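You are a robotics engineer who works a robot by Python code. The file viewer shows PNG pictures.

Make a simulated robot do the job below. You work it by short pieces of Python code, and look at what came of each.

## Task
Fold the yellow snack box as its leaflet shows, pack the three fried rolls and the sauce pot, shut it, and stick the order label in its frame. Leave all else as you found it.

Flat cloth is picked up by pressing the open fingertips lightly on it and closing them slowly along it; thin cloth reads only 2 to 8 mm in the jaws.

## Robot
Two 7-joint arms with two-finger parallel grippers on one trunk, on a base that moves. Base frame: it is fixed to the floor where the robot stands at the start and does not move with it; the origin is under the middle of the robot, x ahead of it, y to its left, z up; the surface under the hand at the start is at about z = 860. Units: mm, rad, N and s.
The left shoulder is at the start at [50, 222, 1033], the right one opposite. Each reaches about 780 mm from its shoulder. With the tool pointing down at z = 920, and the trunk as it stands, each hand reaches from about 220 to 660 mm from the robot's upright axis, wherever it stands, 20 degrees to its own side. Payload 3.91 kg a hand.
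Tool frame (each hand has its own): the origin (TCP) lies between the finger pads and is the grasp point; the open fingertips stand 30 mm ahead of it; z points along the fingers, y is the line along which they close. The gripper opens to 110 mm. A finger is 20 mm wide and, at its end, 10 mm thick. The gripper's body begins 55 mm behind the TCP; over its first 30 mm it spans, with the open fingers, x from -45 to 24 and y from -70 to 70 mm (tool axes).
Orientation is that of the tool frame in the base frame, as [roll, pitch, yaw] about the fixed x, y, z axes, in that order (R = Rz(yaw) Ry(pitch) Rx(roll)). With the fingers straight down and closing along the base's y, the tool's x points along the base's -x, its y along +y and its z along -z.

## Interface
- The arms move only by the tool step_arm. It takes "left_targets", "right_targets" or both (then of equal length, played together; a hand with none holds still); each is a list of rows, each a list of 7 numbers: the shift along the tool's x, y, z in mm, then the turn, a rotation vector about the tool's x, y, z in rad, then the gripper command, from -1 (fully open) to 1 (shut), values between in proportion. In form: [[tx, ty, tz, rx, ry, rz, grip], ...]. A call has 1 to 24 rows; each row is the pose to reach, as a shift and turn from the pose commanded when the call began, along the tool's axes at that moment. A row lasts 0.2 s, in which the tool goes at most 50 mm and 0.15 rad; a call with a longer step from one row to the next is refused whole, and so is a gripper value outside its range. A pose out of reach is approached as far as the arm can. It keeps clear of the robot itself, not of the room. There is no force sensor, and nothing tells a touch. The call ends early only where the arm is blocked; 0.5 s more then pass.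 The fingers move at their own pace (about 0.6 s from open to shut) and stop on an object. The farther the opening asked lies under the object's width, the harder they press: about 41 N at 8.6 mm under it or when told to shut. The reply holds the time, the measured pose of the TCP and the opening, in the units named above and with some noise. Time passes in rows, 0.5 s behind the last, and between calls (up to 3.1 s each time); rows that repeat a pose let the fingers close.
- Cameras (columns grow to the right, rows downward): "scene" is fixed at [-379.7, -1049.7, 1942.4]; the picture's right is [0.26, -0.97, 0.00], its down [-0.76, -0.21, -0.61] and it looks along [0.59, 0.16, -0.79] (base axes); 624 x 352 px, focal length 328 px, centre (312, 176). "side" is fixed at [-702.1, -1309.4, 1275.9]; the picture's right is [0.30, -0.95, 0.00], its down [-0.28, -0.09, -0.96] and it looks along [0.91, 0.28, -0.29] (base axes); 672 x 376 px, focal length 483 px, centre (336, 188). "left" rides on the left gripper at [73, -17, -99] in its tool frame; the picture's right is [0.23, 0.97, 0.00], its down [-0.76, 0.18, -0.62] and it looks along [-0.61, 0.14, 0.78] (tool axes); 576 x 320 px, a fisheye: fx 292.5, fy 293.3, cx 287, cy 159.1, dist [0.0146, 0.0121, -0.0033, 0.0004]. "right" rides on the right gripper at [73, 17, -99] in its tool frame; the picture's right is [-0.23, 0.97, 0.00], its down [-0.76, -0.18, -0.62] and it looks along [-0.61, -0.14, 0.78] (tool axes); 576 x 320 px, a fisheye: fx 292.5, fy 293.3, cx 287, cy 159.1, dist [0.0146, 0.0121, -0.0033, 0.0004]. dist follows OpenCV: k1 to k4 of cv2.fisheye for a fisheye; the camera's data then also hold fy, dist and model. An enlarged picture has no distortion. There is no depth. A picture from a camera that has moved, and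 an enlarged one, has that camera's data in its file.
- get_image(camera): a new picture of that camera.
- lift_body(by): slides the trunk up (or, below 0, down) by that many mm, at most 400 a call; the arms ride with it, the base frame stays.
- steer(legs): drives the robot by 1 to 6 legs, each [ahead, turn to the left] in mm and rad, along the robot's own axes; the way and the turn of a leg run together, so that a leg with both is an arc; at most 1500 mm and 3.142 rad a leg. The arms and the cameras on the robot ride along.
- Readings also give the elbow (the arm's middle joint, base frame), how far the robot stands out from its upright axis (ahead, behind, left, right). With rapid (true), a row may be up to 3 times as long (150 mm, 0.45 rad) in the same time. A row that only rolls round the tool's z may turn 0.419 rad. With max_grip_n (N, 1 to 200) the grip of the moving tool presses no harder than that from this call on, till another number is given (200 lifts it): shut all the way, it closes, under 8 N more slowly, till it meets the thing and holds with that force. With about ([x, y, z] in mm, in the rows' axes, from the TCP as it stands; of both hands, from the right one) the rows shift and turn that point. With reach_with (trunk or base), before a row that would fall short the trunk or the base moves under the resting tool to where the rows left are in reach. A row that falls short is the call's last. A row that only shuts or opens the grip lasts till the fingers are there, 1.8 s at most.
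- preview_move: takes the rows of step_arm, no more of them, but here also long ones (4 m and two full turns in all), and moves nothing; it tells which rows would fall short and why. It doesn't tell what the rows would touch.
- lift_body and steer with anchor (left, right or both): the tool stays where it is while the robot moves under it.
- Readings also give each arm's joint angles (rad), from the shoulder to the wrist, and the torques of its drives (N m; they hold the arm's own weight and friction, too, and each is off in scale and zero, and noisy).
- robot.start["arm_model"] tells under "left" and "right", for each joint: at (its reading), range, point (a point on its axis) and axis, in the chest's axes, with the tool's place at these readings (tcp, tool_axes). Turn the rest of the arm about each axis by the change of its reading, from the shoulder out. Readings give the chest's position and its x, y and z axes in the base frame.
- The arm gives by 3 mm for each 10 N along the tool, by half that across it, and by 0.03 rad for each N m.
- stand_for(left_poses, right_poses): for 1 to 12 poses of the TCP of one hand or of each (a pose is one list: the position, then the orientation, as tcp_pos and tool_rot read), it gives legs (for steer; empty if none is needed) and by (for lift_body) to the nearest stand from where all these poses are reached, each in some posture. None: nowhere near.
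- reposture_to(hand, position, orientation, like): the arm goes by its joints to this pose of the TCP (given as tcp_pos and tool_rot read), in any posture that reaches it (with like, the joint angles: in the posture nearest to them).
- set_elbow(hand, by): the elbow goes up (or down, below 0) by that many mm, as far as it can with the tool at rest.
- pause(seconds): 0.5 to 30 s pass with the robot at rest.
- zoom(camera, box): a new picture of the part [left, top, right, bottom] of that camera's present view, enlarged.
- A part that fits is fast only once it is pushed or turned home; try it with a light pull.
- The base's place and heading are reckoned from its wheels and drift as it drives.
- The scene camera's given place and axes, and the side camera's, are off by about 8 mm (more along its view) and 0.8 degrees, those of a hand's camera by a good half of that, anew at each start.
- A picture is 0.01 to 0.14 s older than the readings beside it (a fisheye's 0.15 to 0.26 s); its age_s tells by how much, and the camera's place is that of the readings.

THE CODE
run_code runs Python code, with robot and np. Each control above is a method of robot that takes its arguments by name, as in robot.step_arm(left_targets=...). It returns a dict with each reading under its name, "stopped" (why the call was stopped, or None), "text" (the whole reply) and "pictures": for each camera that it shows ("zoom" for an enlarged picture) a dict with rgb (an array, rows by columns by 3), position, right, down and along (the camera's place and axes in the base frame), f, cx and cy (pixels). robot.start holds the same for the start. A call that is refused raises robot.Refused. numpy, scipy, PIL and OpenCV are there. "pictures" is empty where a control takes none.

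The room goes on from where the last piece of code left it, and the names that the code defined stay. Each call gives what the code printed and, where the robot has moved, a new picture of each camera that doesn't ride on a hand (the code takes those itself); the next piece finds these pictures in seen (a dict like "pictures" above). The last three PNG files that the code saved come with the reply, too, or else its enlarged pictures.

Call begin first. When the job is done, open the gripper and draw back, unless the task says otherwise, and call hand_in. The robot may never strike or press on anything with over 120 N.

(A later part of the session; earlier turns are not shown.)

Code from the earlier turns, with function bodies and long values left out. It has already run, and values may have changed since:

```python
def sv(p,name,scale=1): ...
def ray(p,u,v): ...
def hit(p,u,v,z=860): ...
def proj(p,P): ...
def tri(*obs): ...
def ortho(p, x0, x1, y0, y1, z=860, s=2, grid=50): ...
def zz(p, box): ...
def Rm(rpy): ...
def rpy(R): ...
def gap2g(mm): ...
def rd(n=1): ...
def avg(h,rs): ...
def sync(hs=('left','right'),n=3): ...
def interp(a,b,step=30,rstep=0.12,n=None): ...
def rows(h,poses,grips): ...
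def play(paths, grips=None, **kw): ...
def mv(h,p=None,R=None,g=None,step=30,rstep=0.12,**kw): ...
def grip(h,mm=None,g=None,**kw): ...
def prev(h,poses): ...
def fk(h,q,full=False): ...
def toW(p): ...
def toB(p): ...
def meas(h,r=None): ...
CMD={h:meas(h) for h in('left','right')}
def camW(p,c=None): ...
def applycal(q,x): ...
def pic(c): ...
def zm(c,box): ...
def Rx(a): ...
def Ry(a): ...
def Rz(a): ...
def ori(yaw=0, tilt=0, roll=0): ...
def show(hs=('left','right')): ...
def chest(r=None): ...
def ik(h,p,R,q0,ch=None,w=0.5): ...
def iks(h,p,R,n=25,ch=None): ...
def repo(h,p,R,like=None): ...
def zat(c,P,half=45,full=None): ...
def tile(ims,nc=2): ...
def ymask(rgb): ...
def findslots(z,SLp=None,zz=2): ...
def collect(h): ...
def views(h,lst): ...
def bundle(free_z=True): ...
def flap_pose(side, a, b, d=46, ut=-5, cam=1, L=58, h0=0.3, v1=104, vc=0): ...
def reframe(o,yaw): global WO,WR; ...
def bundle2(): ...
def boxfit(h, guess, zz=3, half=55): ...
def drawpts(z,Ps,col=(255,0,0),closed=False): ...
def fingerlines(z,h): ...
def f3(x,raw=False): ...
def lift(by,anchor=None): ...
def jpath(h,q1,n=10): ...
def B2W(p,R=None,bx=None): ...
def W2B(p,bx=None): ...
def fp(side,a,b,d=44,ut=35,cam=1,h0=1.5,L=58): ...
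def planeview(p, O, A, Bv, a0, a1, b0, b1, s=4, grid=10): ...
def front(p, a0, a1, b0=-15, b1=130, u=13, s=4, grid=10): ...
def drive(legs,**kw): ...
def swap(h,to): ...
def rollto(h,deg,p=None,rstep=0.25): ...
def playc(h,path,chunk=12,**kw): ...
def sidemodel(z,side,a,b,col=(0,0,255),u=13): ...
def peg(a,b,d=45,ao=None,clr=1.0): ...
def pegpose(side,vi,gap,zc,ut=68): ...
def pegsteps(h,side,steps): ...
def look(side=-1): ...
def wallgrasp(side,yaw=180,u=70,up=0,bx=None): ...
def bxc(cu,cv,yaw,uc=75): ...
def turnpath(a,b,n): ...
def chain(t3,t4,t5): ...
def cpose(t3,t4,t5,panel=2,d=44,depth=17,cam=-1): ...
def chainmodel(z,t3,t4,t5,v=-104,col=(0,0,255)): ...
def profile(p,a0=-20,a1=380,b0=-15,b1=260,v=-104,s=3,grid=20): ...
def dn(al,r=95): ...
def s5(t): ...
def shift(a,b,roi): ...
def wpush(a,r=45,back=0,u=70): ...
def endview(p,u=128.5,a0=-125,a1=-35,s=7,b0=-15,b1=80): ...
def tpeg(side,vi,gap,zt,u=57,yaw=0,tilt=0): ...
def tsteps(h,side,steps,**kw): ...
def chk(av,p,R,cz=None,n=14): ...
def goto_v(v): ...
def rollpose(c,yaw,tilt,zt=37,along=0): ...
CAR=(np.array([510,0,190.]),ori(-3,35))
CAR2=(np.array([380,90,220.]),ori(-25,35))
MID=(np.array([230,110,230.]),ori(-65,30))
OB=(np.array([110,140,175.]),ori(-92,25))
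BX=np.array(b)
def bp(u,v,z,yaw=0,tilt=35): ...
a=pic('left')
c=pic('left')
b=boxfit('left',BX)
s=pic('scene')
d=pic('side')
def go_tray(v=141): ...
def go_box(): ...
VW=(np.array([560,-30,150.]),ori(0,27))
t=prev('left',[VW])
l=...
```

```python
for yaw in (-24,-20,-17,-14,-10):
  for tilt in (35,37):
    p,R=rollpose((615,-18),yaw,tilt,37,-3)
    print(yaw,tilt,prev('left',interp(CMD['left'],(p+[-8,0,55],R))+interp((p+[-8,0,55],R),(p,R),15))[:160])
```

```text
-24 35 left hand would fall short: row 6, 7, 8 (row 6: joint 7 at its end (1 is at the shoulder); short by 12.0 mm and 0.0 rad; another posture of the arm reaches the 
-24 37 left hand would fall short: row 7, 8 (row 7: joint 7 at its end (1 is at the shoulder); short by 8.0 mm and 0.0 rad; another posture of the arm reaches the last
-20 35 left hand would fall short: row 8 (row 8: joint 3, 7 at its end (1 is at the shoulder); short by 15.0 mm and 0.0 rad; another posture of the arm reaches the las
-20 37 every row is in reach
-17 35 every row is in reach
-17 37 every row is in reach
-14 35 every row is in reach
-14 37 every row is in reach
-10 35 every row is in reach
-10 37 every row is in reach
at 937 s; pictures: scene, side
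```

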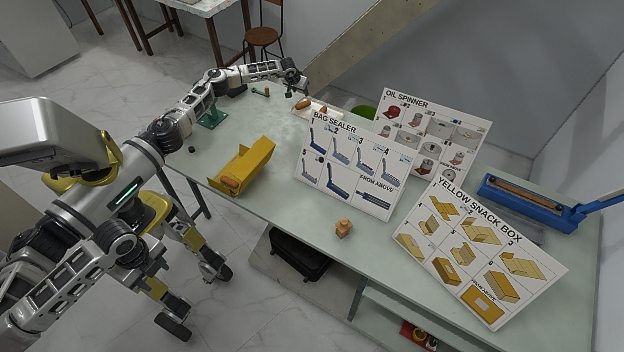

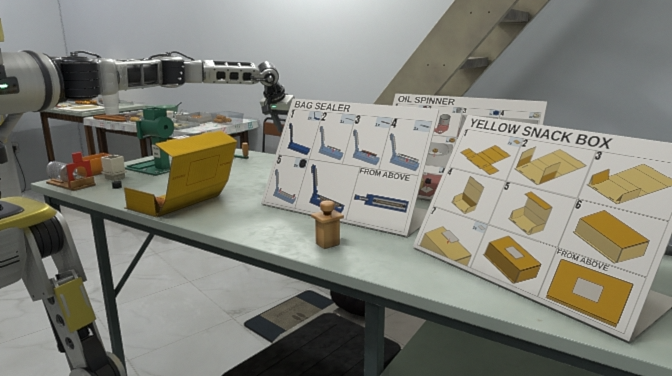

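```python
pA,RA=rollpose((615,-18.5),-16,35,37.5,-3)
mv('left',pA+[-8,0,55],RA,g=gap2g(47)); mv('left',pA+[-5,0,25],RA,step=15); mv('left',pA,RA,step=8); rd(); show(('left',))
a=pic('left')
grip('left',g=1,max_grip_n=6); rd(2); show(('left',))
b=pic('left')
sv(tile([a['rgb'],b['rgb']],1),'a.png',1.5)
```

```text
left p [600.6 -15.1  37.6] err [ 1.6 -1.2  0.1] rot err [ 0.  -0.2  0.1] gap 47.0 q [1.33, 1.54, -2.35, 0.56, -0.73, 0.49, -3.0] elb [246.2  92.2 309.2]
t 941.2 chest [-276.2  161.1  329.1] head -90.7 out [372.0, 293.0, 909.0, 468.0] stopped None
left p [600.6 -14.9  37.6] err [ 1.6 -1.   0.1] rot err [-0.1 -0.3  0. ] gap 29.3 q [1.33, 1.54, -2.34, 0.56, -0.73, 0.49, -3.0] elb [246.2  92.2 309.2]
t 943.7 chest [-276.1  161.1  329.1] head -90.7 out [372.0, 293.0, 907.0, 468.0] stopped None
at 944 s; pictures: scene, side, a.png
```

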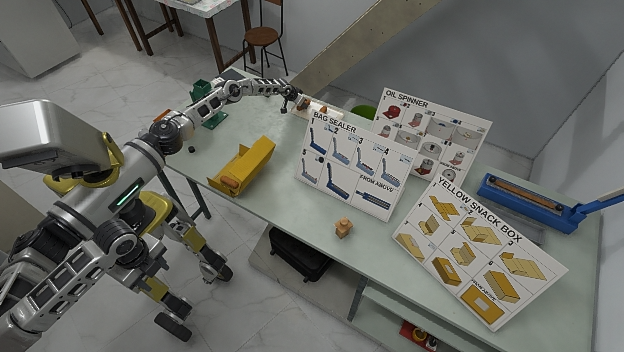

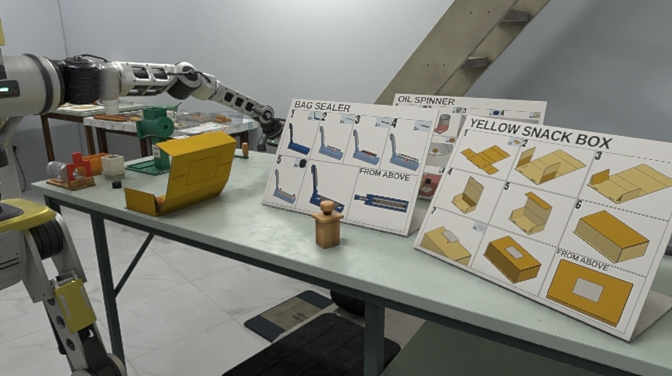

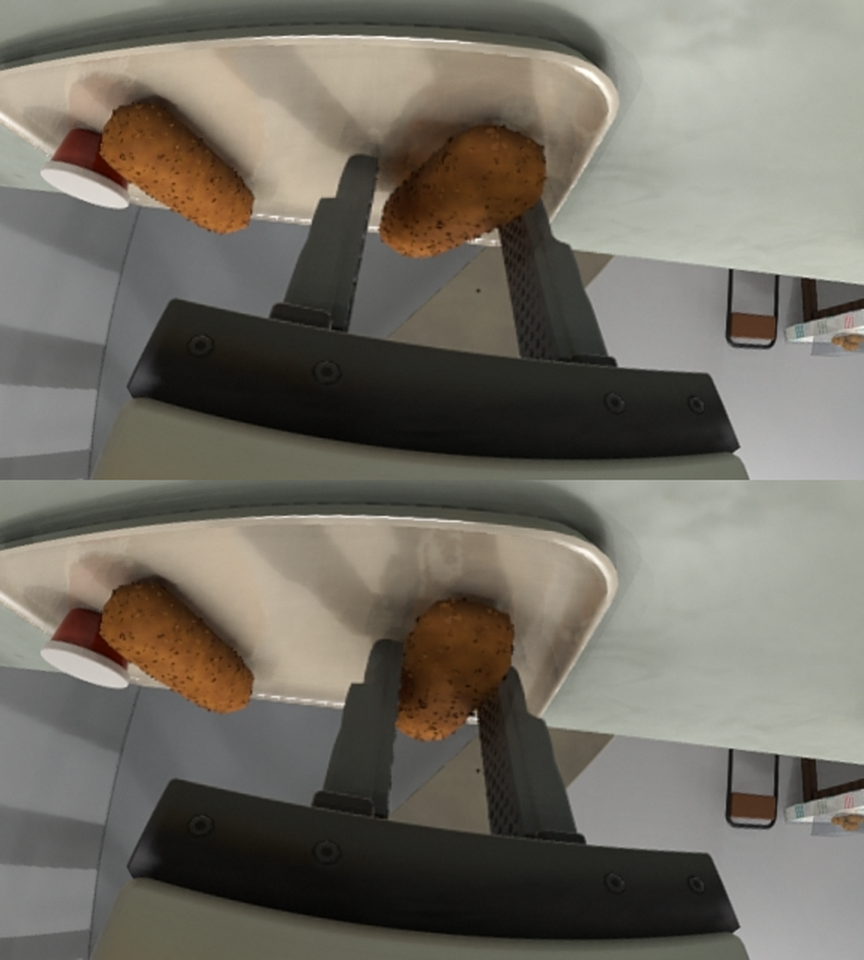

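```python
mv('left',pA+[-3,0,25],ori(-13,35),step=8); mv('left',pA+[-12,0,70],ori(-8,35),step=15)
mv('left',*CAR,step=25); show(('left',))
lift(378-chest()[0][2],anchor='left'); show(('left',))
go_box()
l=pic('left'); sv(l['rgb'],'a.png',2)
b=boxfit('left',BX)
sv(ortho(l,-10,240,-80,120,18,3,20),'b.png',1)
```

```text
left p [511.3   0.  189.8] err [ 1.3  0.  -0.2] rot err [-0.1 -0.5 -0.2] gap 29.3 q [1.37, 2.05, -1.44, 1.43, -1.99, 1.17, -2.13] elb [220.1 229.2 354.3]
t 947.5 chest [-276.6  162.7  325.3] head -90.7 out [372.0, 293.0, 814.0, 468.0] stopped None
left p [512.7  -0.6 189.6] err [ 2.7 -0.6 -0.4] rot err [-0.1 -0.5 -0.3] gap 29.3 q [1.42, 2.03, -1.63, 1.42, -2.03, 1.04, -2.05] elb [222.1 223.  393.8]
t 948.9 chest [-276.   161.8  378.4] head -90.7 out [372.0, 293.0, 815.0, 468.0] stopped None
left p [110.3 138.7 174.3] err [ 0.3 -1.3 -0.7] rot err [-0.   0.2  0.2] gap 29.3 q [1.19, 1.78, -1.36, 2.3, -1.86, 1.03, -2.55] elb [241.6 474.4 391.9]
t 963.1 chest [-275.4  487.9  375.2] head -90.8 out [372.0, 293.0, 580.0, 468.0] stopped None
box [113.85, 86.52, -92.62] slots [2, 3] res [-0.4  0.   0.4 -0. ]
at 963 s; pictures: scene, side, a.png, b.png
```

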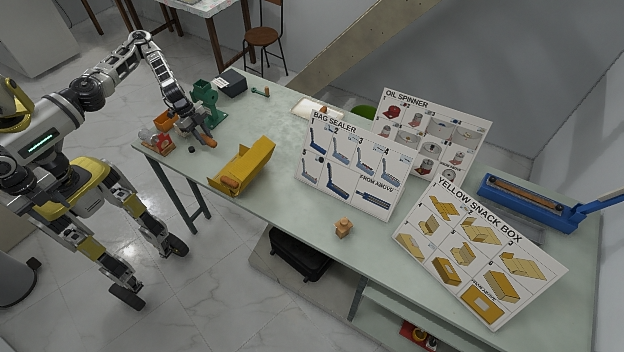

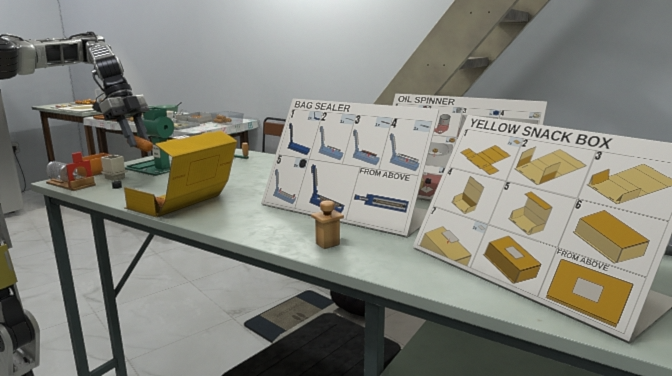

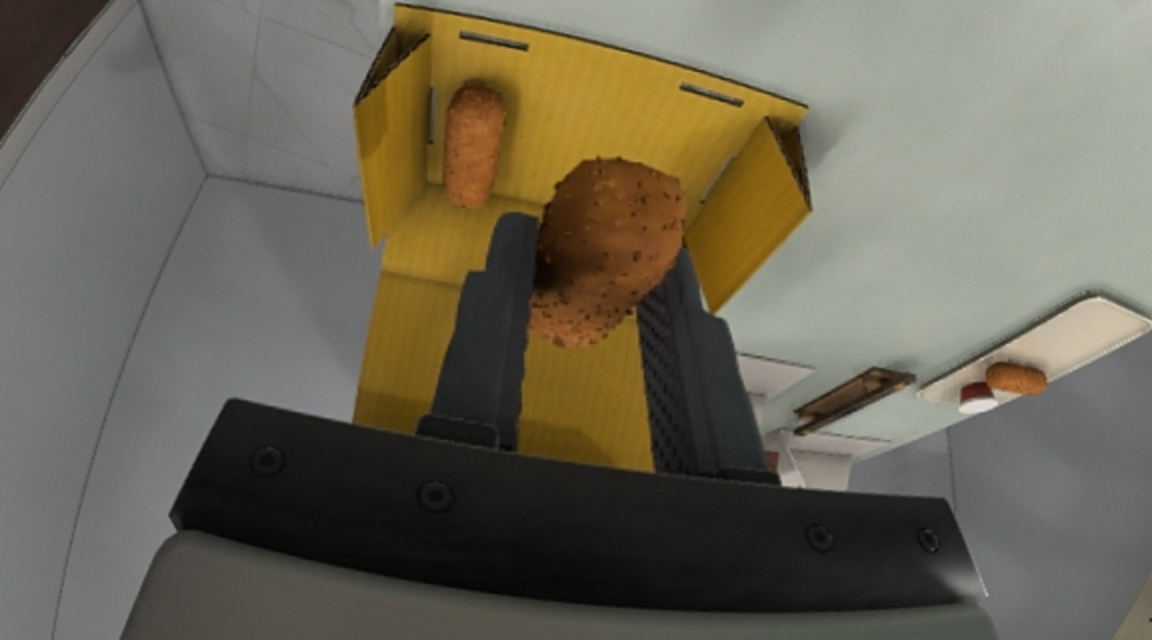

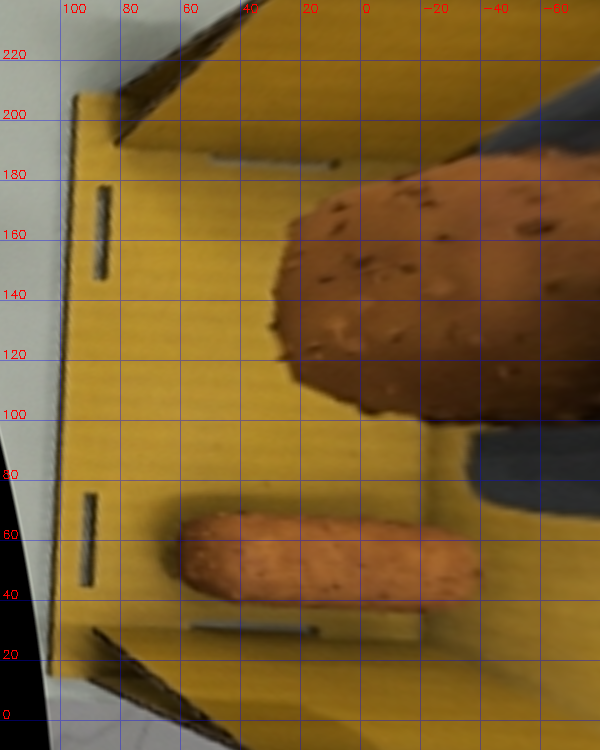

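```python
BX=np.array(b)
t=prev('left',[bp(20,-14,130),bp(52,-14,70),bp(58,-14,40),bp(58,-25,38)]); print(t[:300])
if 'short' not in t:
    mv('left',*bp(20,-13,130),step=25); mv('left',*bp(54,-13,68),step=15); mv('left',*bp(58,-13,41),step=7); rd(); print(W2B(meas('left')[0]))
    a=pic('left')
    mv('left',*bp(58,-25,40),step=2.5); mv('left',*bp(58,-25,38),step=2); rd(); print(W2B(meas('left')[0]))
    c=pic('left')
    grip('left',35); rd(2)
    mv('left',*bp(52,-25,62),step=6); mv('left',*bp(30,-25,110),step=20); mv('left',*OB,step=25); rd()
    l=pic('left'); sv(tile([a['rgb'],c['rgb'],l['rgb']],1),'a.png',1.4)
    b=boxfit('left',BX)
    sv(ortho(l,-10,240,-80,120,18,3,20),'b.png',1)
```

```text
every row is in reach
[ 59.  -12.8  40.2]
[ 58.  -24.2  37.8]
box [113.76, 86.61, -92.54] slots [2, 3] res [-0.1  0.   0.1 -0. ]
at 977 s; pictures: scene, side, a.png, b.png
```

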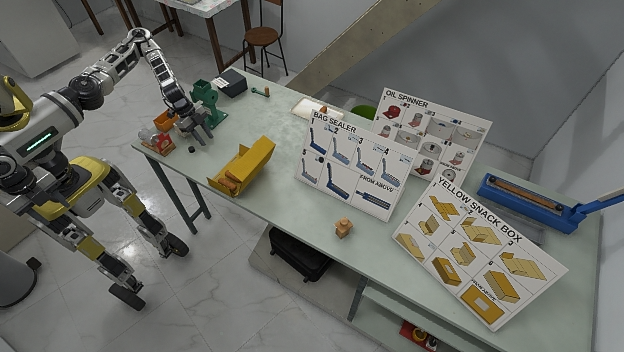

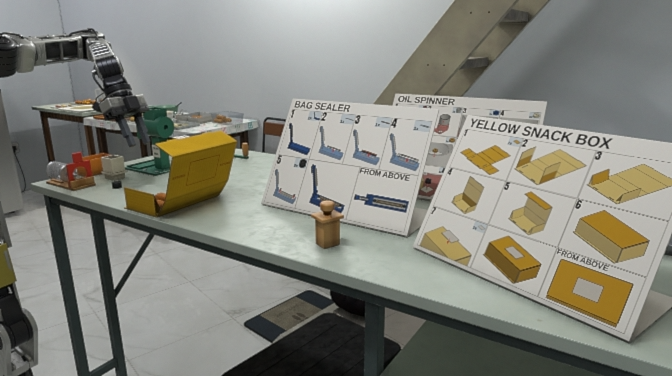

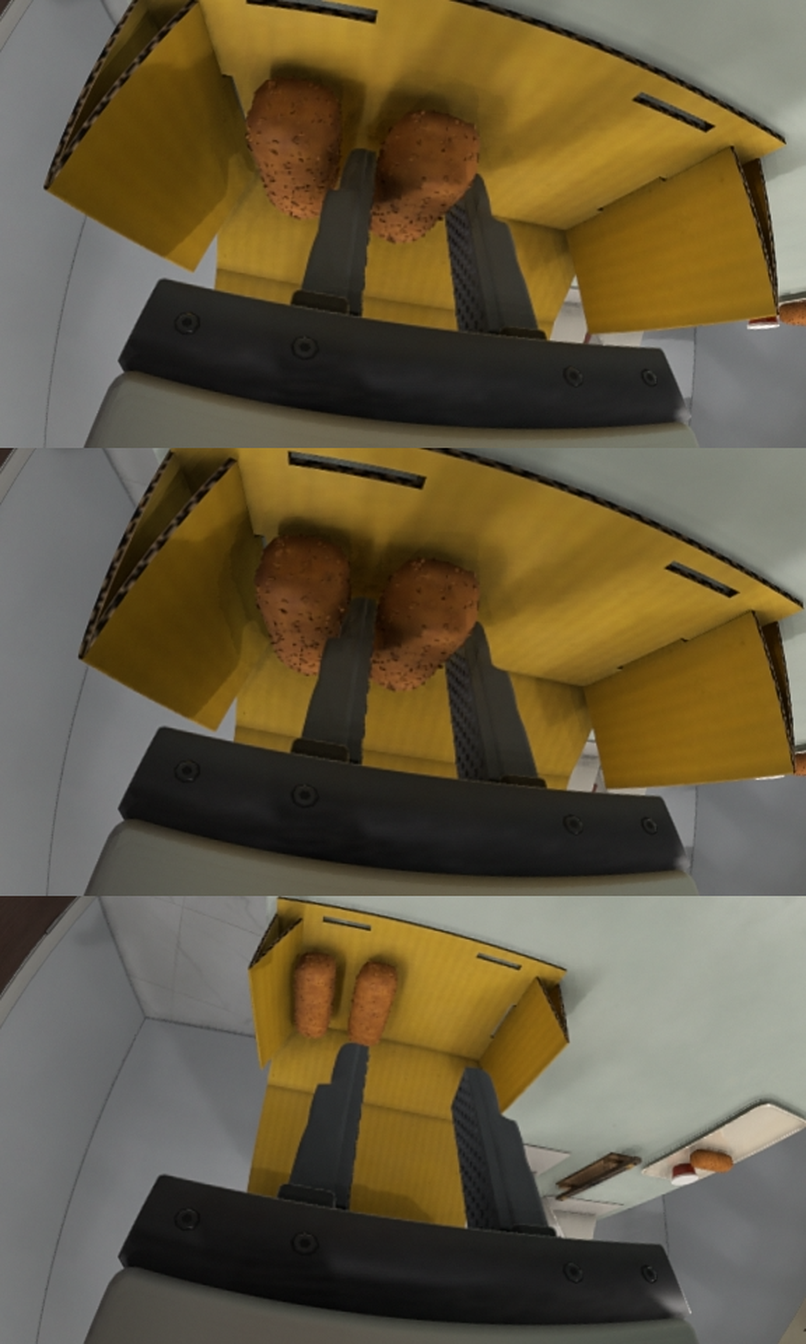

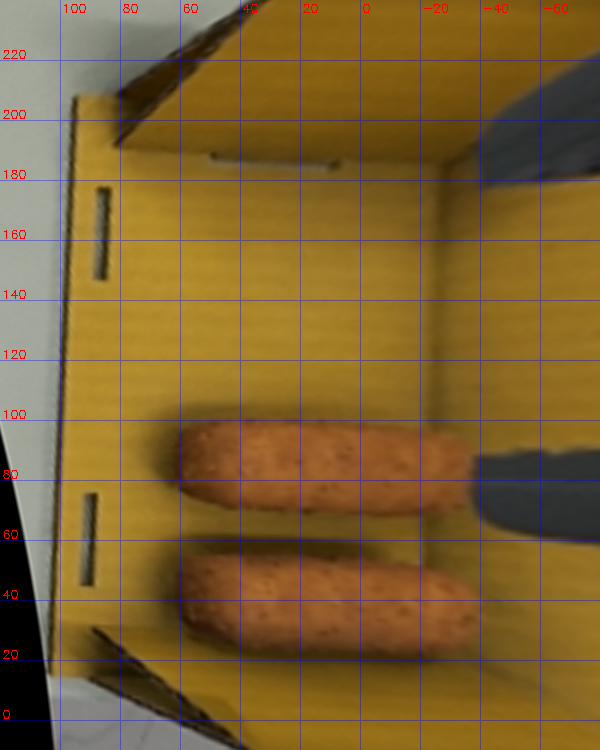

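```python
go_tray(170)
VW=(np.array([545,-90,160.]),ori(0,30))
mv('left',*VW,g=gap2g(44)); goto_v(85); show(('left',))
lift(333-chest()[0][2],anchor='left')
mv('left',np.array([535,-115,135.]),ori(-3,30)); rd(); show(('left',))
l=pic('left'); z=zat('left',[605,-140,18],120,l)
sv(l['rgb'],'a.png',2)
sv(ortho(z,520,720,-260,-40,18,3,20),'b.png',1)
sv(ortho(z,520,720,-260,-40,35,3,20),'c.png',1)
ZP1=z
```

```text
left p [509.3   5.8 189.6] err [0. 0. 0.] rot err [0. 0. 0.] gap 35.4 q [1.14, 2.01, -1.52, 1.41, -1.91, 0.93, -1.98] elb [220.1 224.3 426.7]
t 989.2 chest [-278.6  175.   381.2] head -90.8 out [371.0, 293.0, 815.0, 468.0] stopped None
left p [546.1 -87.8 159.8] err [0. 0. 0.] rot err [0. 0. 0.] gap 44.3 q [1.09, 1.83, -1.53, 1.06, -1.7, 0.92, -2.17] elb [236.9  88.  405.6]
t 993.4 chest [-279.4   85.9  378.7] head -90.7 out [371.0, 293.0, 849.0, 468.0] stopped None
left p [ 535.5 -114.6  136.7] err [0.5 0.4 1.7] rot err [-0.1 -0.  -0.2] gap 44.3 q [1.09, 1.83, -1.44, 1.11, -1.75, 0.99, -2.19] elb [236.3  83.4 361.7]
t 996.2 chest [-278.9   84.6  333.5] head -90.7 out [371.0, 293.0, 838.0, 468.0] stopped None
at 996 s; pictures: scene, side, a.png, b.png, c.png
```

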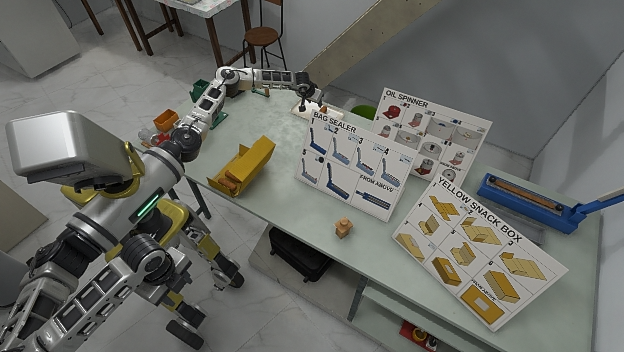

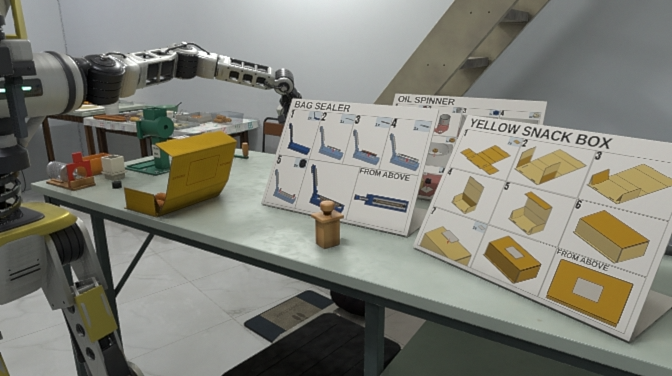

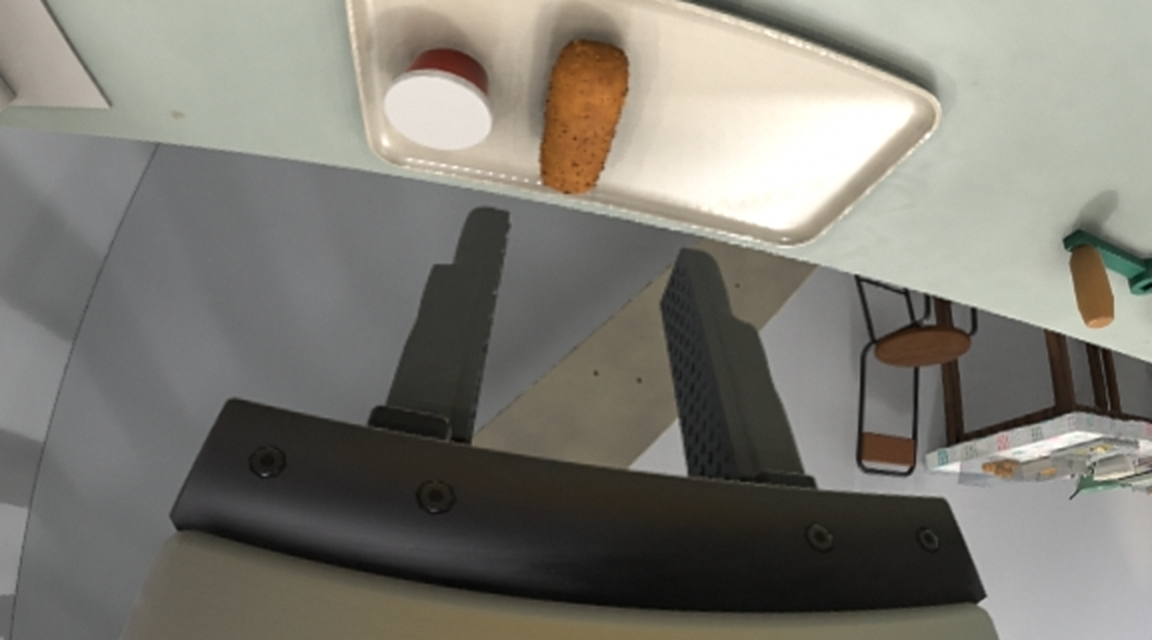

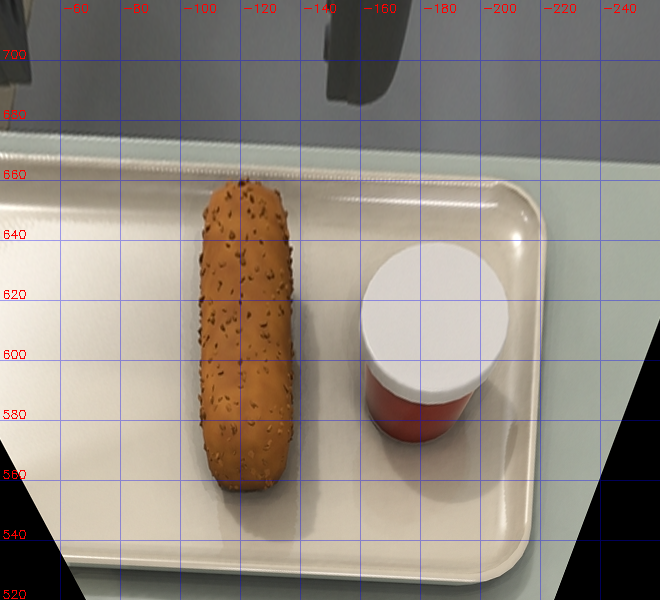

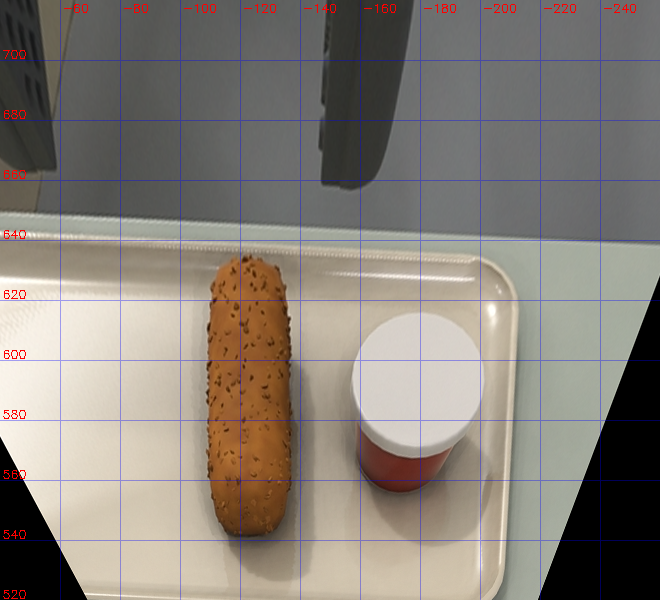

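```python
pC,RC=rollpose((605.5,-121),0,35,37.5,-3)
t=prev('left',interp(CMD['left'],(pC+[-8,0,55],RC))+interp((pC+[-8,0,55],RC),(pC,RC),15)); print(t[:200])
if 'short' not in t:
    mv('left',pC+[-8,0,55],RC,g=gap2g(39)); mv('left',pC+[-5,0,25],RC,step=15); mv('left',pC,RC,step=8); rd(); show(('left',))
    a=pic('left'); ZP2=zat('left',[595,-179,25],70,a)
    grip('left',g=1,max_grip_n=6); rd(2); show(('left',))
    b=pic('left')
    sv(tile([a['rgb'],b['rgb']],1),'a.png',1.5); sv(ZP2['rgb'],'b.png')
```

```text
every row is in reach
left p [ 588.4 -122.3   38.6] err [-0.4 -1.3  1.1] rot err [ 0.1 -0.1  0.1] gap 39.4 q [0.89, 1.45, -1.64, 0.52, -1.39, 0.66, -2.34] elb [236.3  -6.1 296.7]
t 1001.2 chest [-278.9   84.6  333.5] head -90.7 out [371.0, 293.0, 893.0, 468.0] stopped None
left p [ 588.3 -122.4   38.6] err [-0.5 -1.4  1.1] rot err [ 0.1 -0.1  0.1] gap 29.0 q [0.89, 1.45, -1.64, 0.52, -1.39, 0.66, -2.34] elb [235.5  -8.5 296.3]
t 1003.1 chest [-278.9   84.6  333.5] head -90.7 out [371.0, 293.0, 893.0, 468.0] stopped None
at 1003 s; pictures: scene, side, a.png, b.png
```

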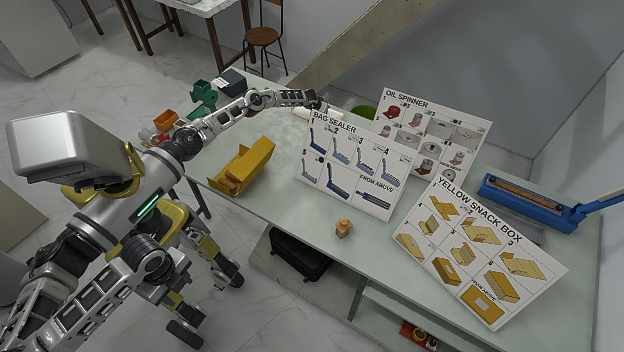

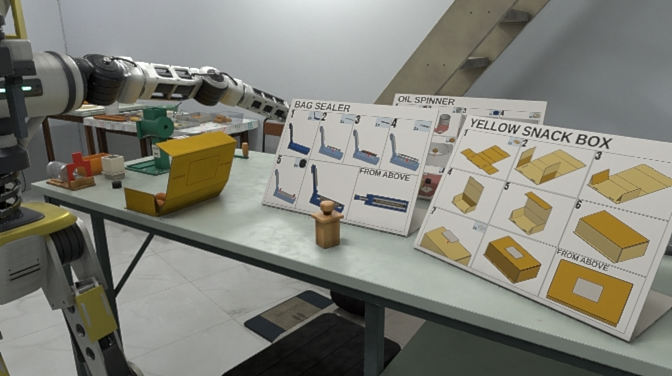

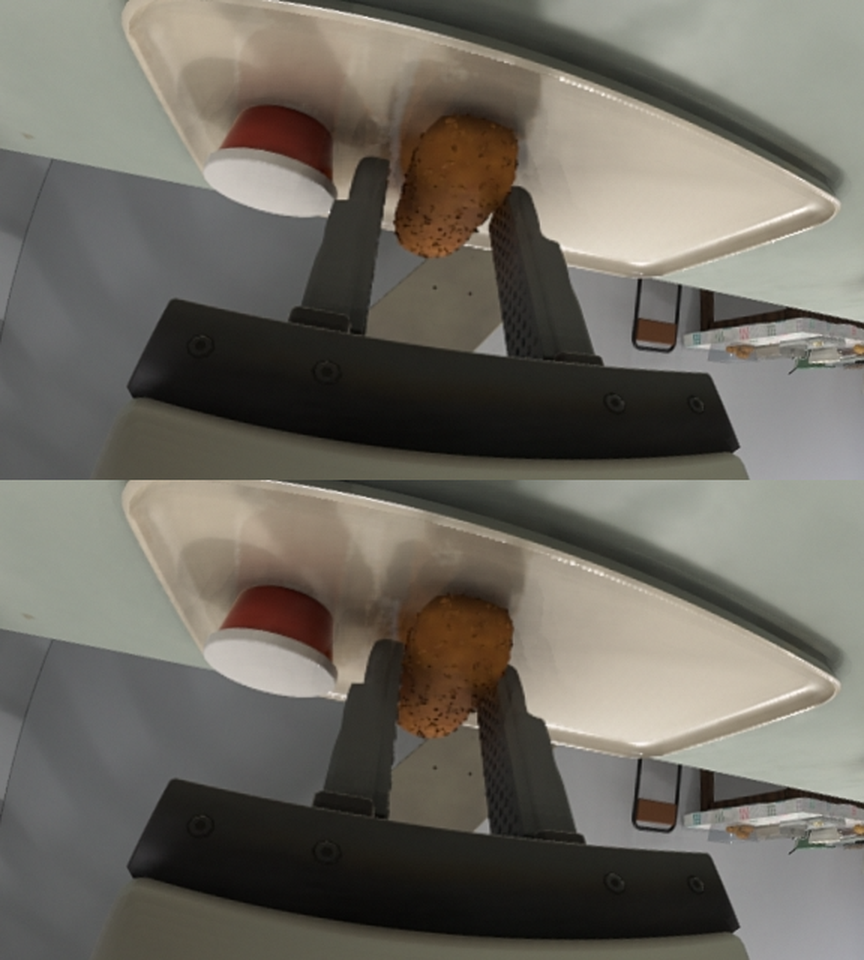

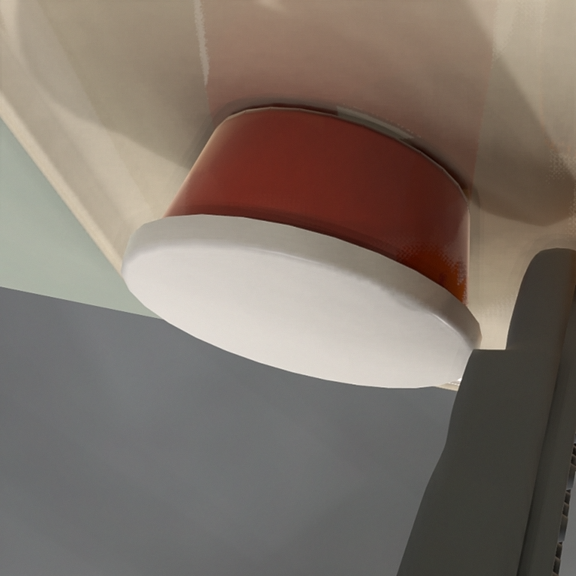

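```python
mv('left',pC+[-3,0,25],RC,step=8); mv('left',pC+[-12,0,70],RC,step=15)
mv('left',np.array([545,-80,160.]),ori(0,35),step=25)
lift(378-chest()[0][2],anchor='left'); goto_v(170); show(('left',))
mv('left',*CAR,step=25)
go_box()
l=pic('left'); sv(l['rgb'],'a.png',2)
b=boxfit('left',BX)
sv(ortho(l,-10,240,-80,120,18,3,20),'b.png',1)
def circ(c,r,z,n=40): return [np.array([c[0]+r*np.cos(a),c[1]+r*np.sin(a),z]) for a in np.linspace(0,2*np.pi,n)]
ims=[]
for Z in (ZP1,ZP2):
    ims.append(np.hstack([ortho(Z,560,640,-220,-140,zz,4,10) for zz in (31,33,35)]))
sv(np.vstack(ims),'c.png')
```

```text
left p [545.9 -79.3 158.2] err [0. 0. 0.] rot err [0. 0. 0.] gap 29.0 q [1.11, 1.65, -1.43, 0.98, -1.92, 0.99, -2.04] elb [242.7 122.1 383.3]
t 1010.0 chest [-278.9  170.9  377.1] head -91.1 out [371.0, 293.0, 850.0, 467.0] stopped None
left p [109.3 142.1 174.7] err [-0.7  2.1 -0.3] rot err [-0.2  0.2 -0.2] gap 29.0 q [0.95, 1.81, -1.15, 2.3, -1.83, 0.96, -2.56] elb [235.8 476.5 413.2]
t 1025.1 chest [-281.   488.9  376.3] head -90.7 out [371.0, 293.0, 580.0, 467.0] stopped None
box [111.73, 91.18, -92.59] slots [2, 3] res [-0.  0.  0. -0.]
at 1025 s; pictures: scene, side, a.png, b.png, c.png
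```

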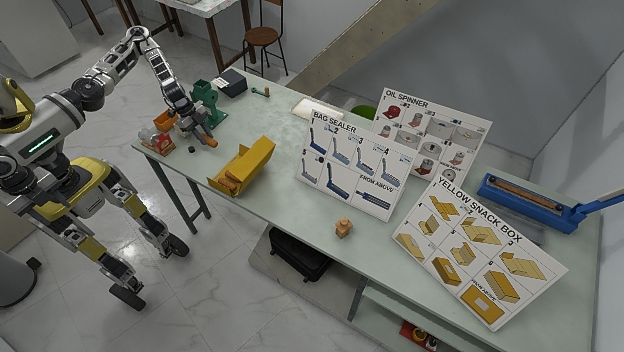

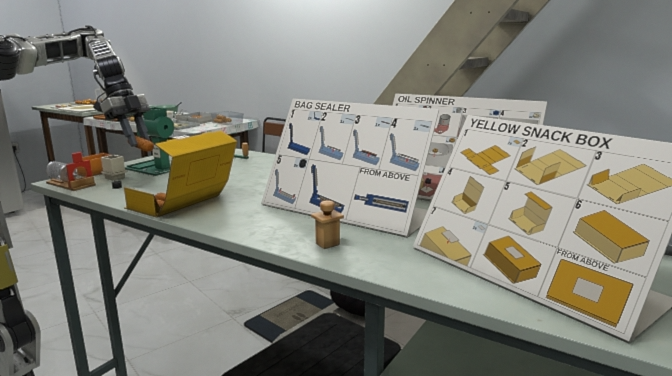

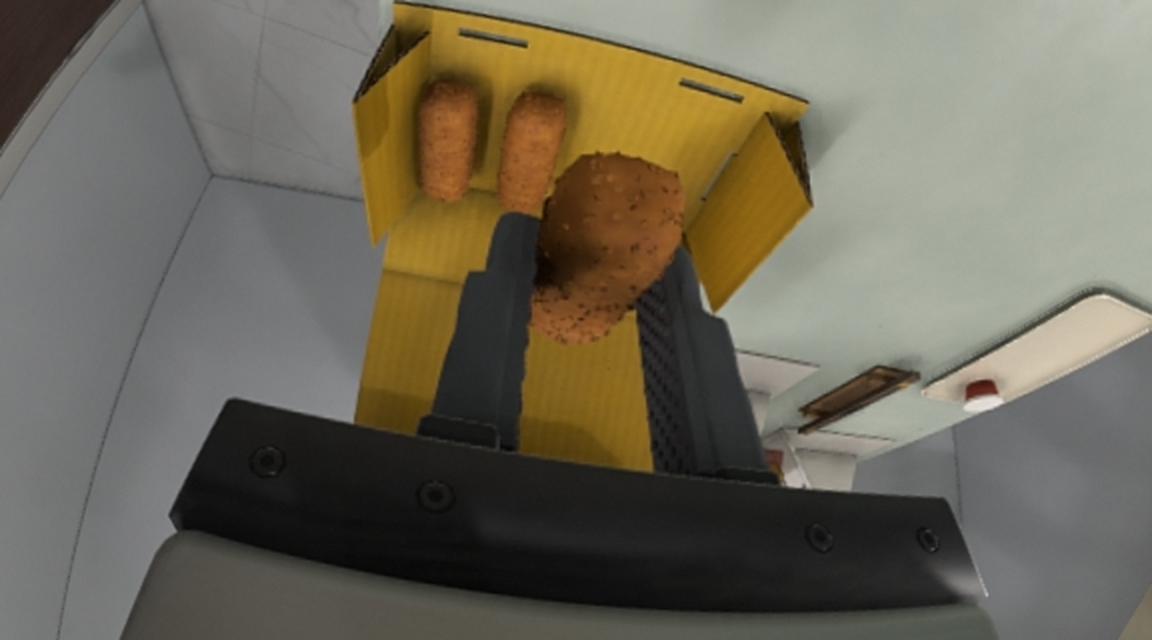

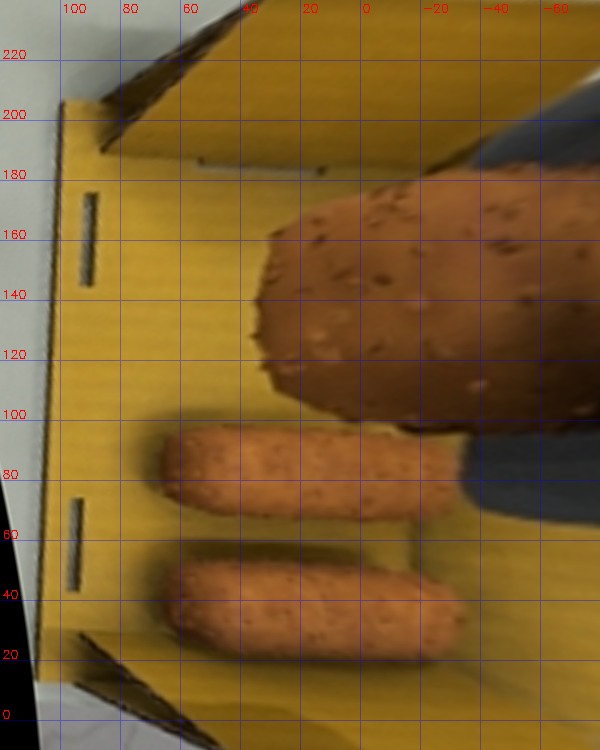

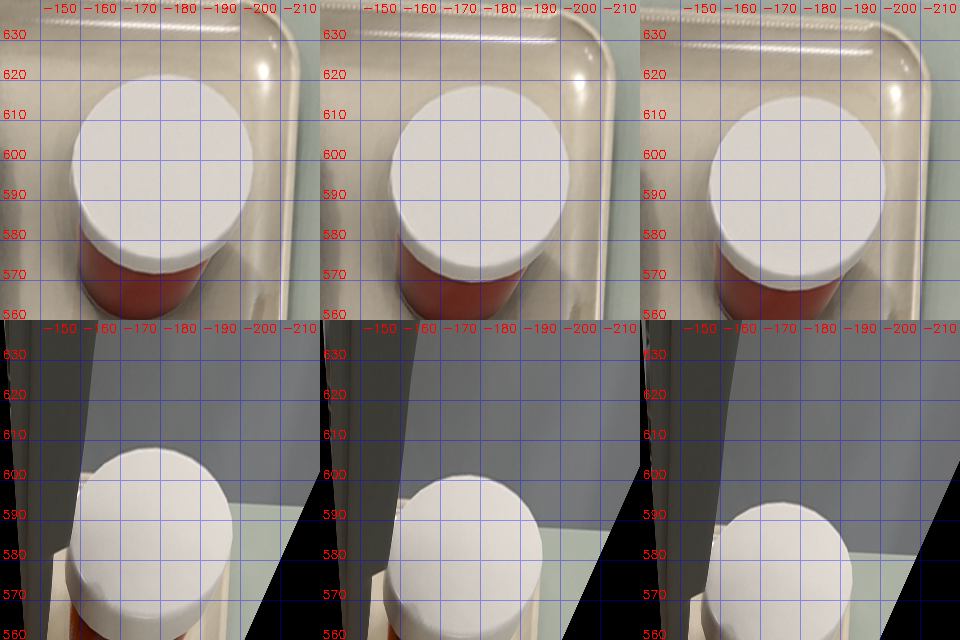

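```python
BX=np.array(b)
t=prev('left',[bp(20,19,130),bp(52,19,70),bp(58,19,40),bp(58,7,38)]); print(t[:300])
if 'short' not in t:
    mv('left',*bp(20,19,130),step=25); mv('left',*bp(53,19,68),step=15); mv('left',*bp(57,19,42),step=7); rd(); print(W2B(meas('left')[0]))
    a=pic('left')
    mv('left',*bp(57,7,41),step=2.5); mv('left',*bp(57,7,38.7),step=2); rd(); print(W2B(meas('left')[0]))
    c=pic('left')
    grip('left',35); rd(2)
    mv('left',*bp(52,7,62),step=6); mv('left',*bp(30,7,110),step=20); mv('left',*OB,step=25); rd()
    l=pic('left'); sv(tile([a['rgb'],c['rgb'],l['rgb']],1),'a.png',1.4)
    b=boxfit('left',BX)
    sv(ortho(l,-10,240,-80,120,18,3,20),'b.png',1)
```

```text
every row is in reach
[55.8 17.1 43.4]
[56.   6.6 39.9]
box [112.77, 90.72, -92.59] slots [2, 3] res [-0.1  0.   0.1 -0. ]
at 1039 s; pictures: scene, side, a.png, b.png
```

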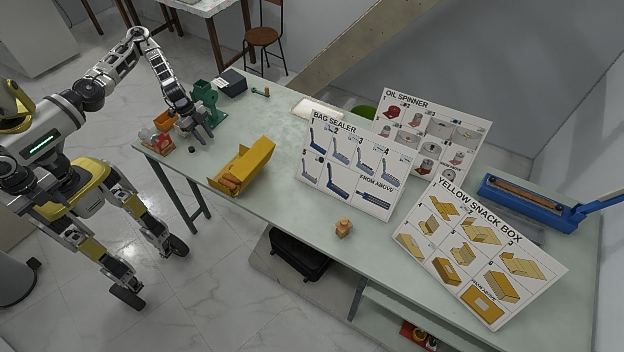

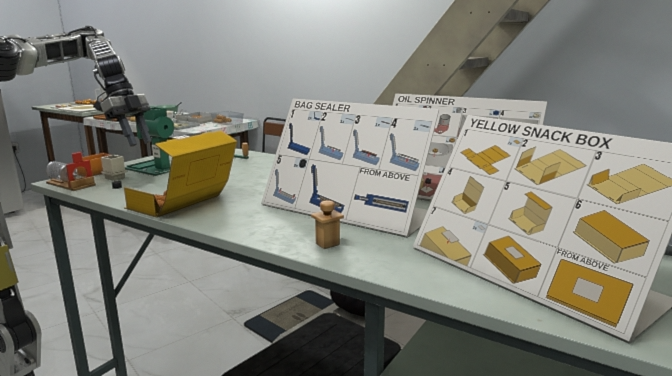

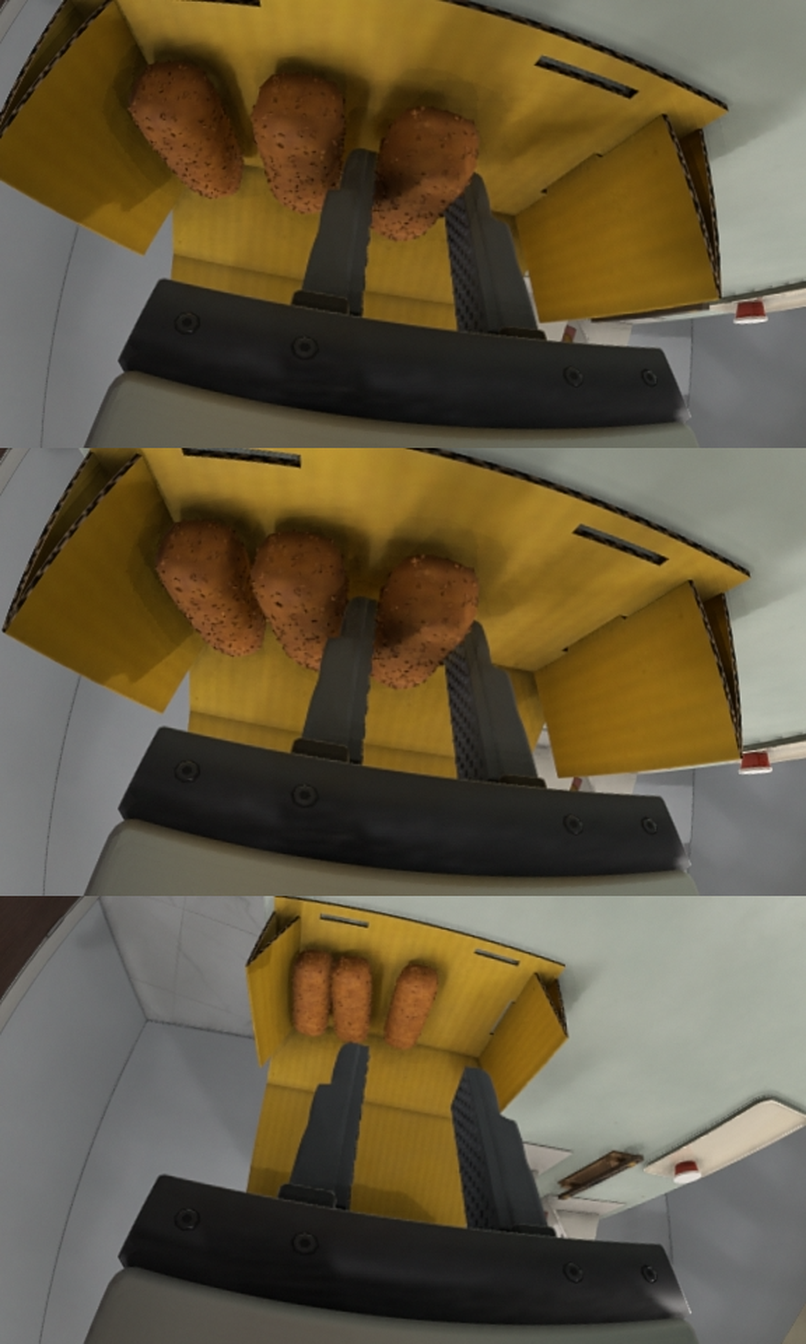

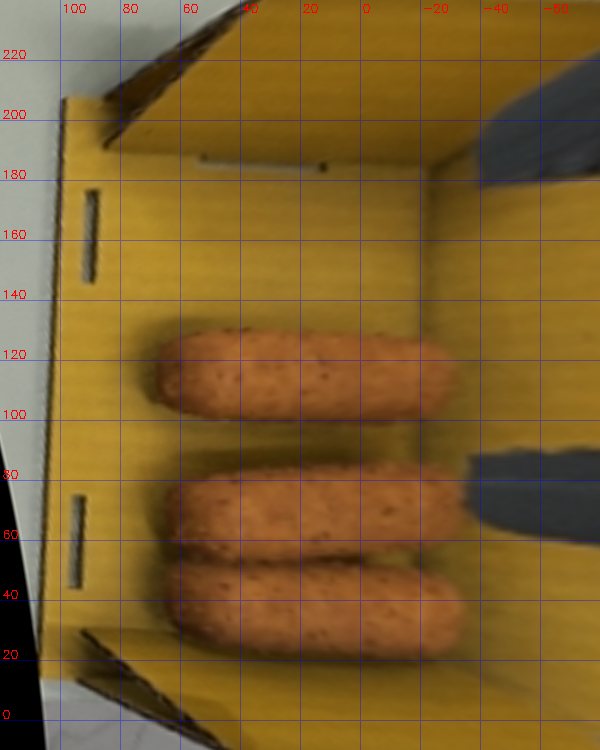

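```python
go_tray(170)
mv('left',np.array([545,-90,160.]),ori(0,30),g=gap2g(54)); goto_v(85)
mv('left',np.array([530,-125,165.]),ori(0,22)); goto_v(40); show(('left',))
lift(335-chest()[0][2],anchor='left'); rd(); show(('left',))
l1=pic('left')
mv('left',np.array([545,-165,130.]),ori(-3,28)); rd(); show(('left',))
l=pic('left'); z=zat('left',[605,-182,18],70,l)
sv(tile([l1['rgb'],l['rgb']],1),'a.png',1.5)
sv(np.hstack([ortho(z,560,650,-240,-140,zz,5,10) for zz in (10,25)]),'b.png',1)
s=pic('scene'); sv(zat('scene',[500,-150,30],40,s)['rgb'],'c.png')
```

```text
left p [510.6   0.5 188.3] err [0. 0. 0.] rot err [0. 0. 0.] gap 35.3 q [0.99, 2.01, -1.47, 1.4, -1.85, 0.86, -1.95] elb [219.8 212.9 443.8]
t 1051.8 chest [-279.2  172.4  382.2] head -91.1 out [372.0, 293.0, 817.0, 468.0] stopped None
left p [ 530.  -123.1  168.2] err [0. 0. 0.] rot err [0. 0. 0.] gap 54.1 q [0.98, 1.85, -1.45, 1.02, -1.48, 1.0, -2.33] elb [233.2  39.3 421.1]
t 1058.2 chest [-281.2   40.9  383. ] head -90.6 out [372.0, 293.0, 832.0, 468.0] stopped None
left p [ 529.8 -123.1  168.1] err [-0.2  0.  -0.1] rot err [0. 0. 0.] gap 54.1 q [0.98, 1.89, -1.3, 1.03, -1.54, 1.13, -2.35] elb [231.6  49.8 384.1]
t 1060.1 chest [-280.4   42.3  336.5] head -90.6 out [371.0, 293.0, 831.0, 468.0] stopped None
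left p [ 543.8 -165.   131.5] err [-1.2 -0.   1.5] rot err [0.1 0.4 0.1] gap 54.1 q [0.94, 1.76, -1.33, 0.96, -1.62, 0.98, -2.29] elb [238.3  15.2 362.9]
t 1061.4 chest [-280.3   42.3  336.5] head -90.6 out [371.0, 293.0, 850.0, 468.0] stopped None
at 1061 s; pictures: scene, side, a.png, b.png, c.png
```

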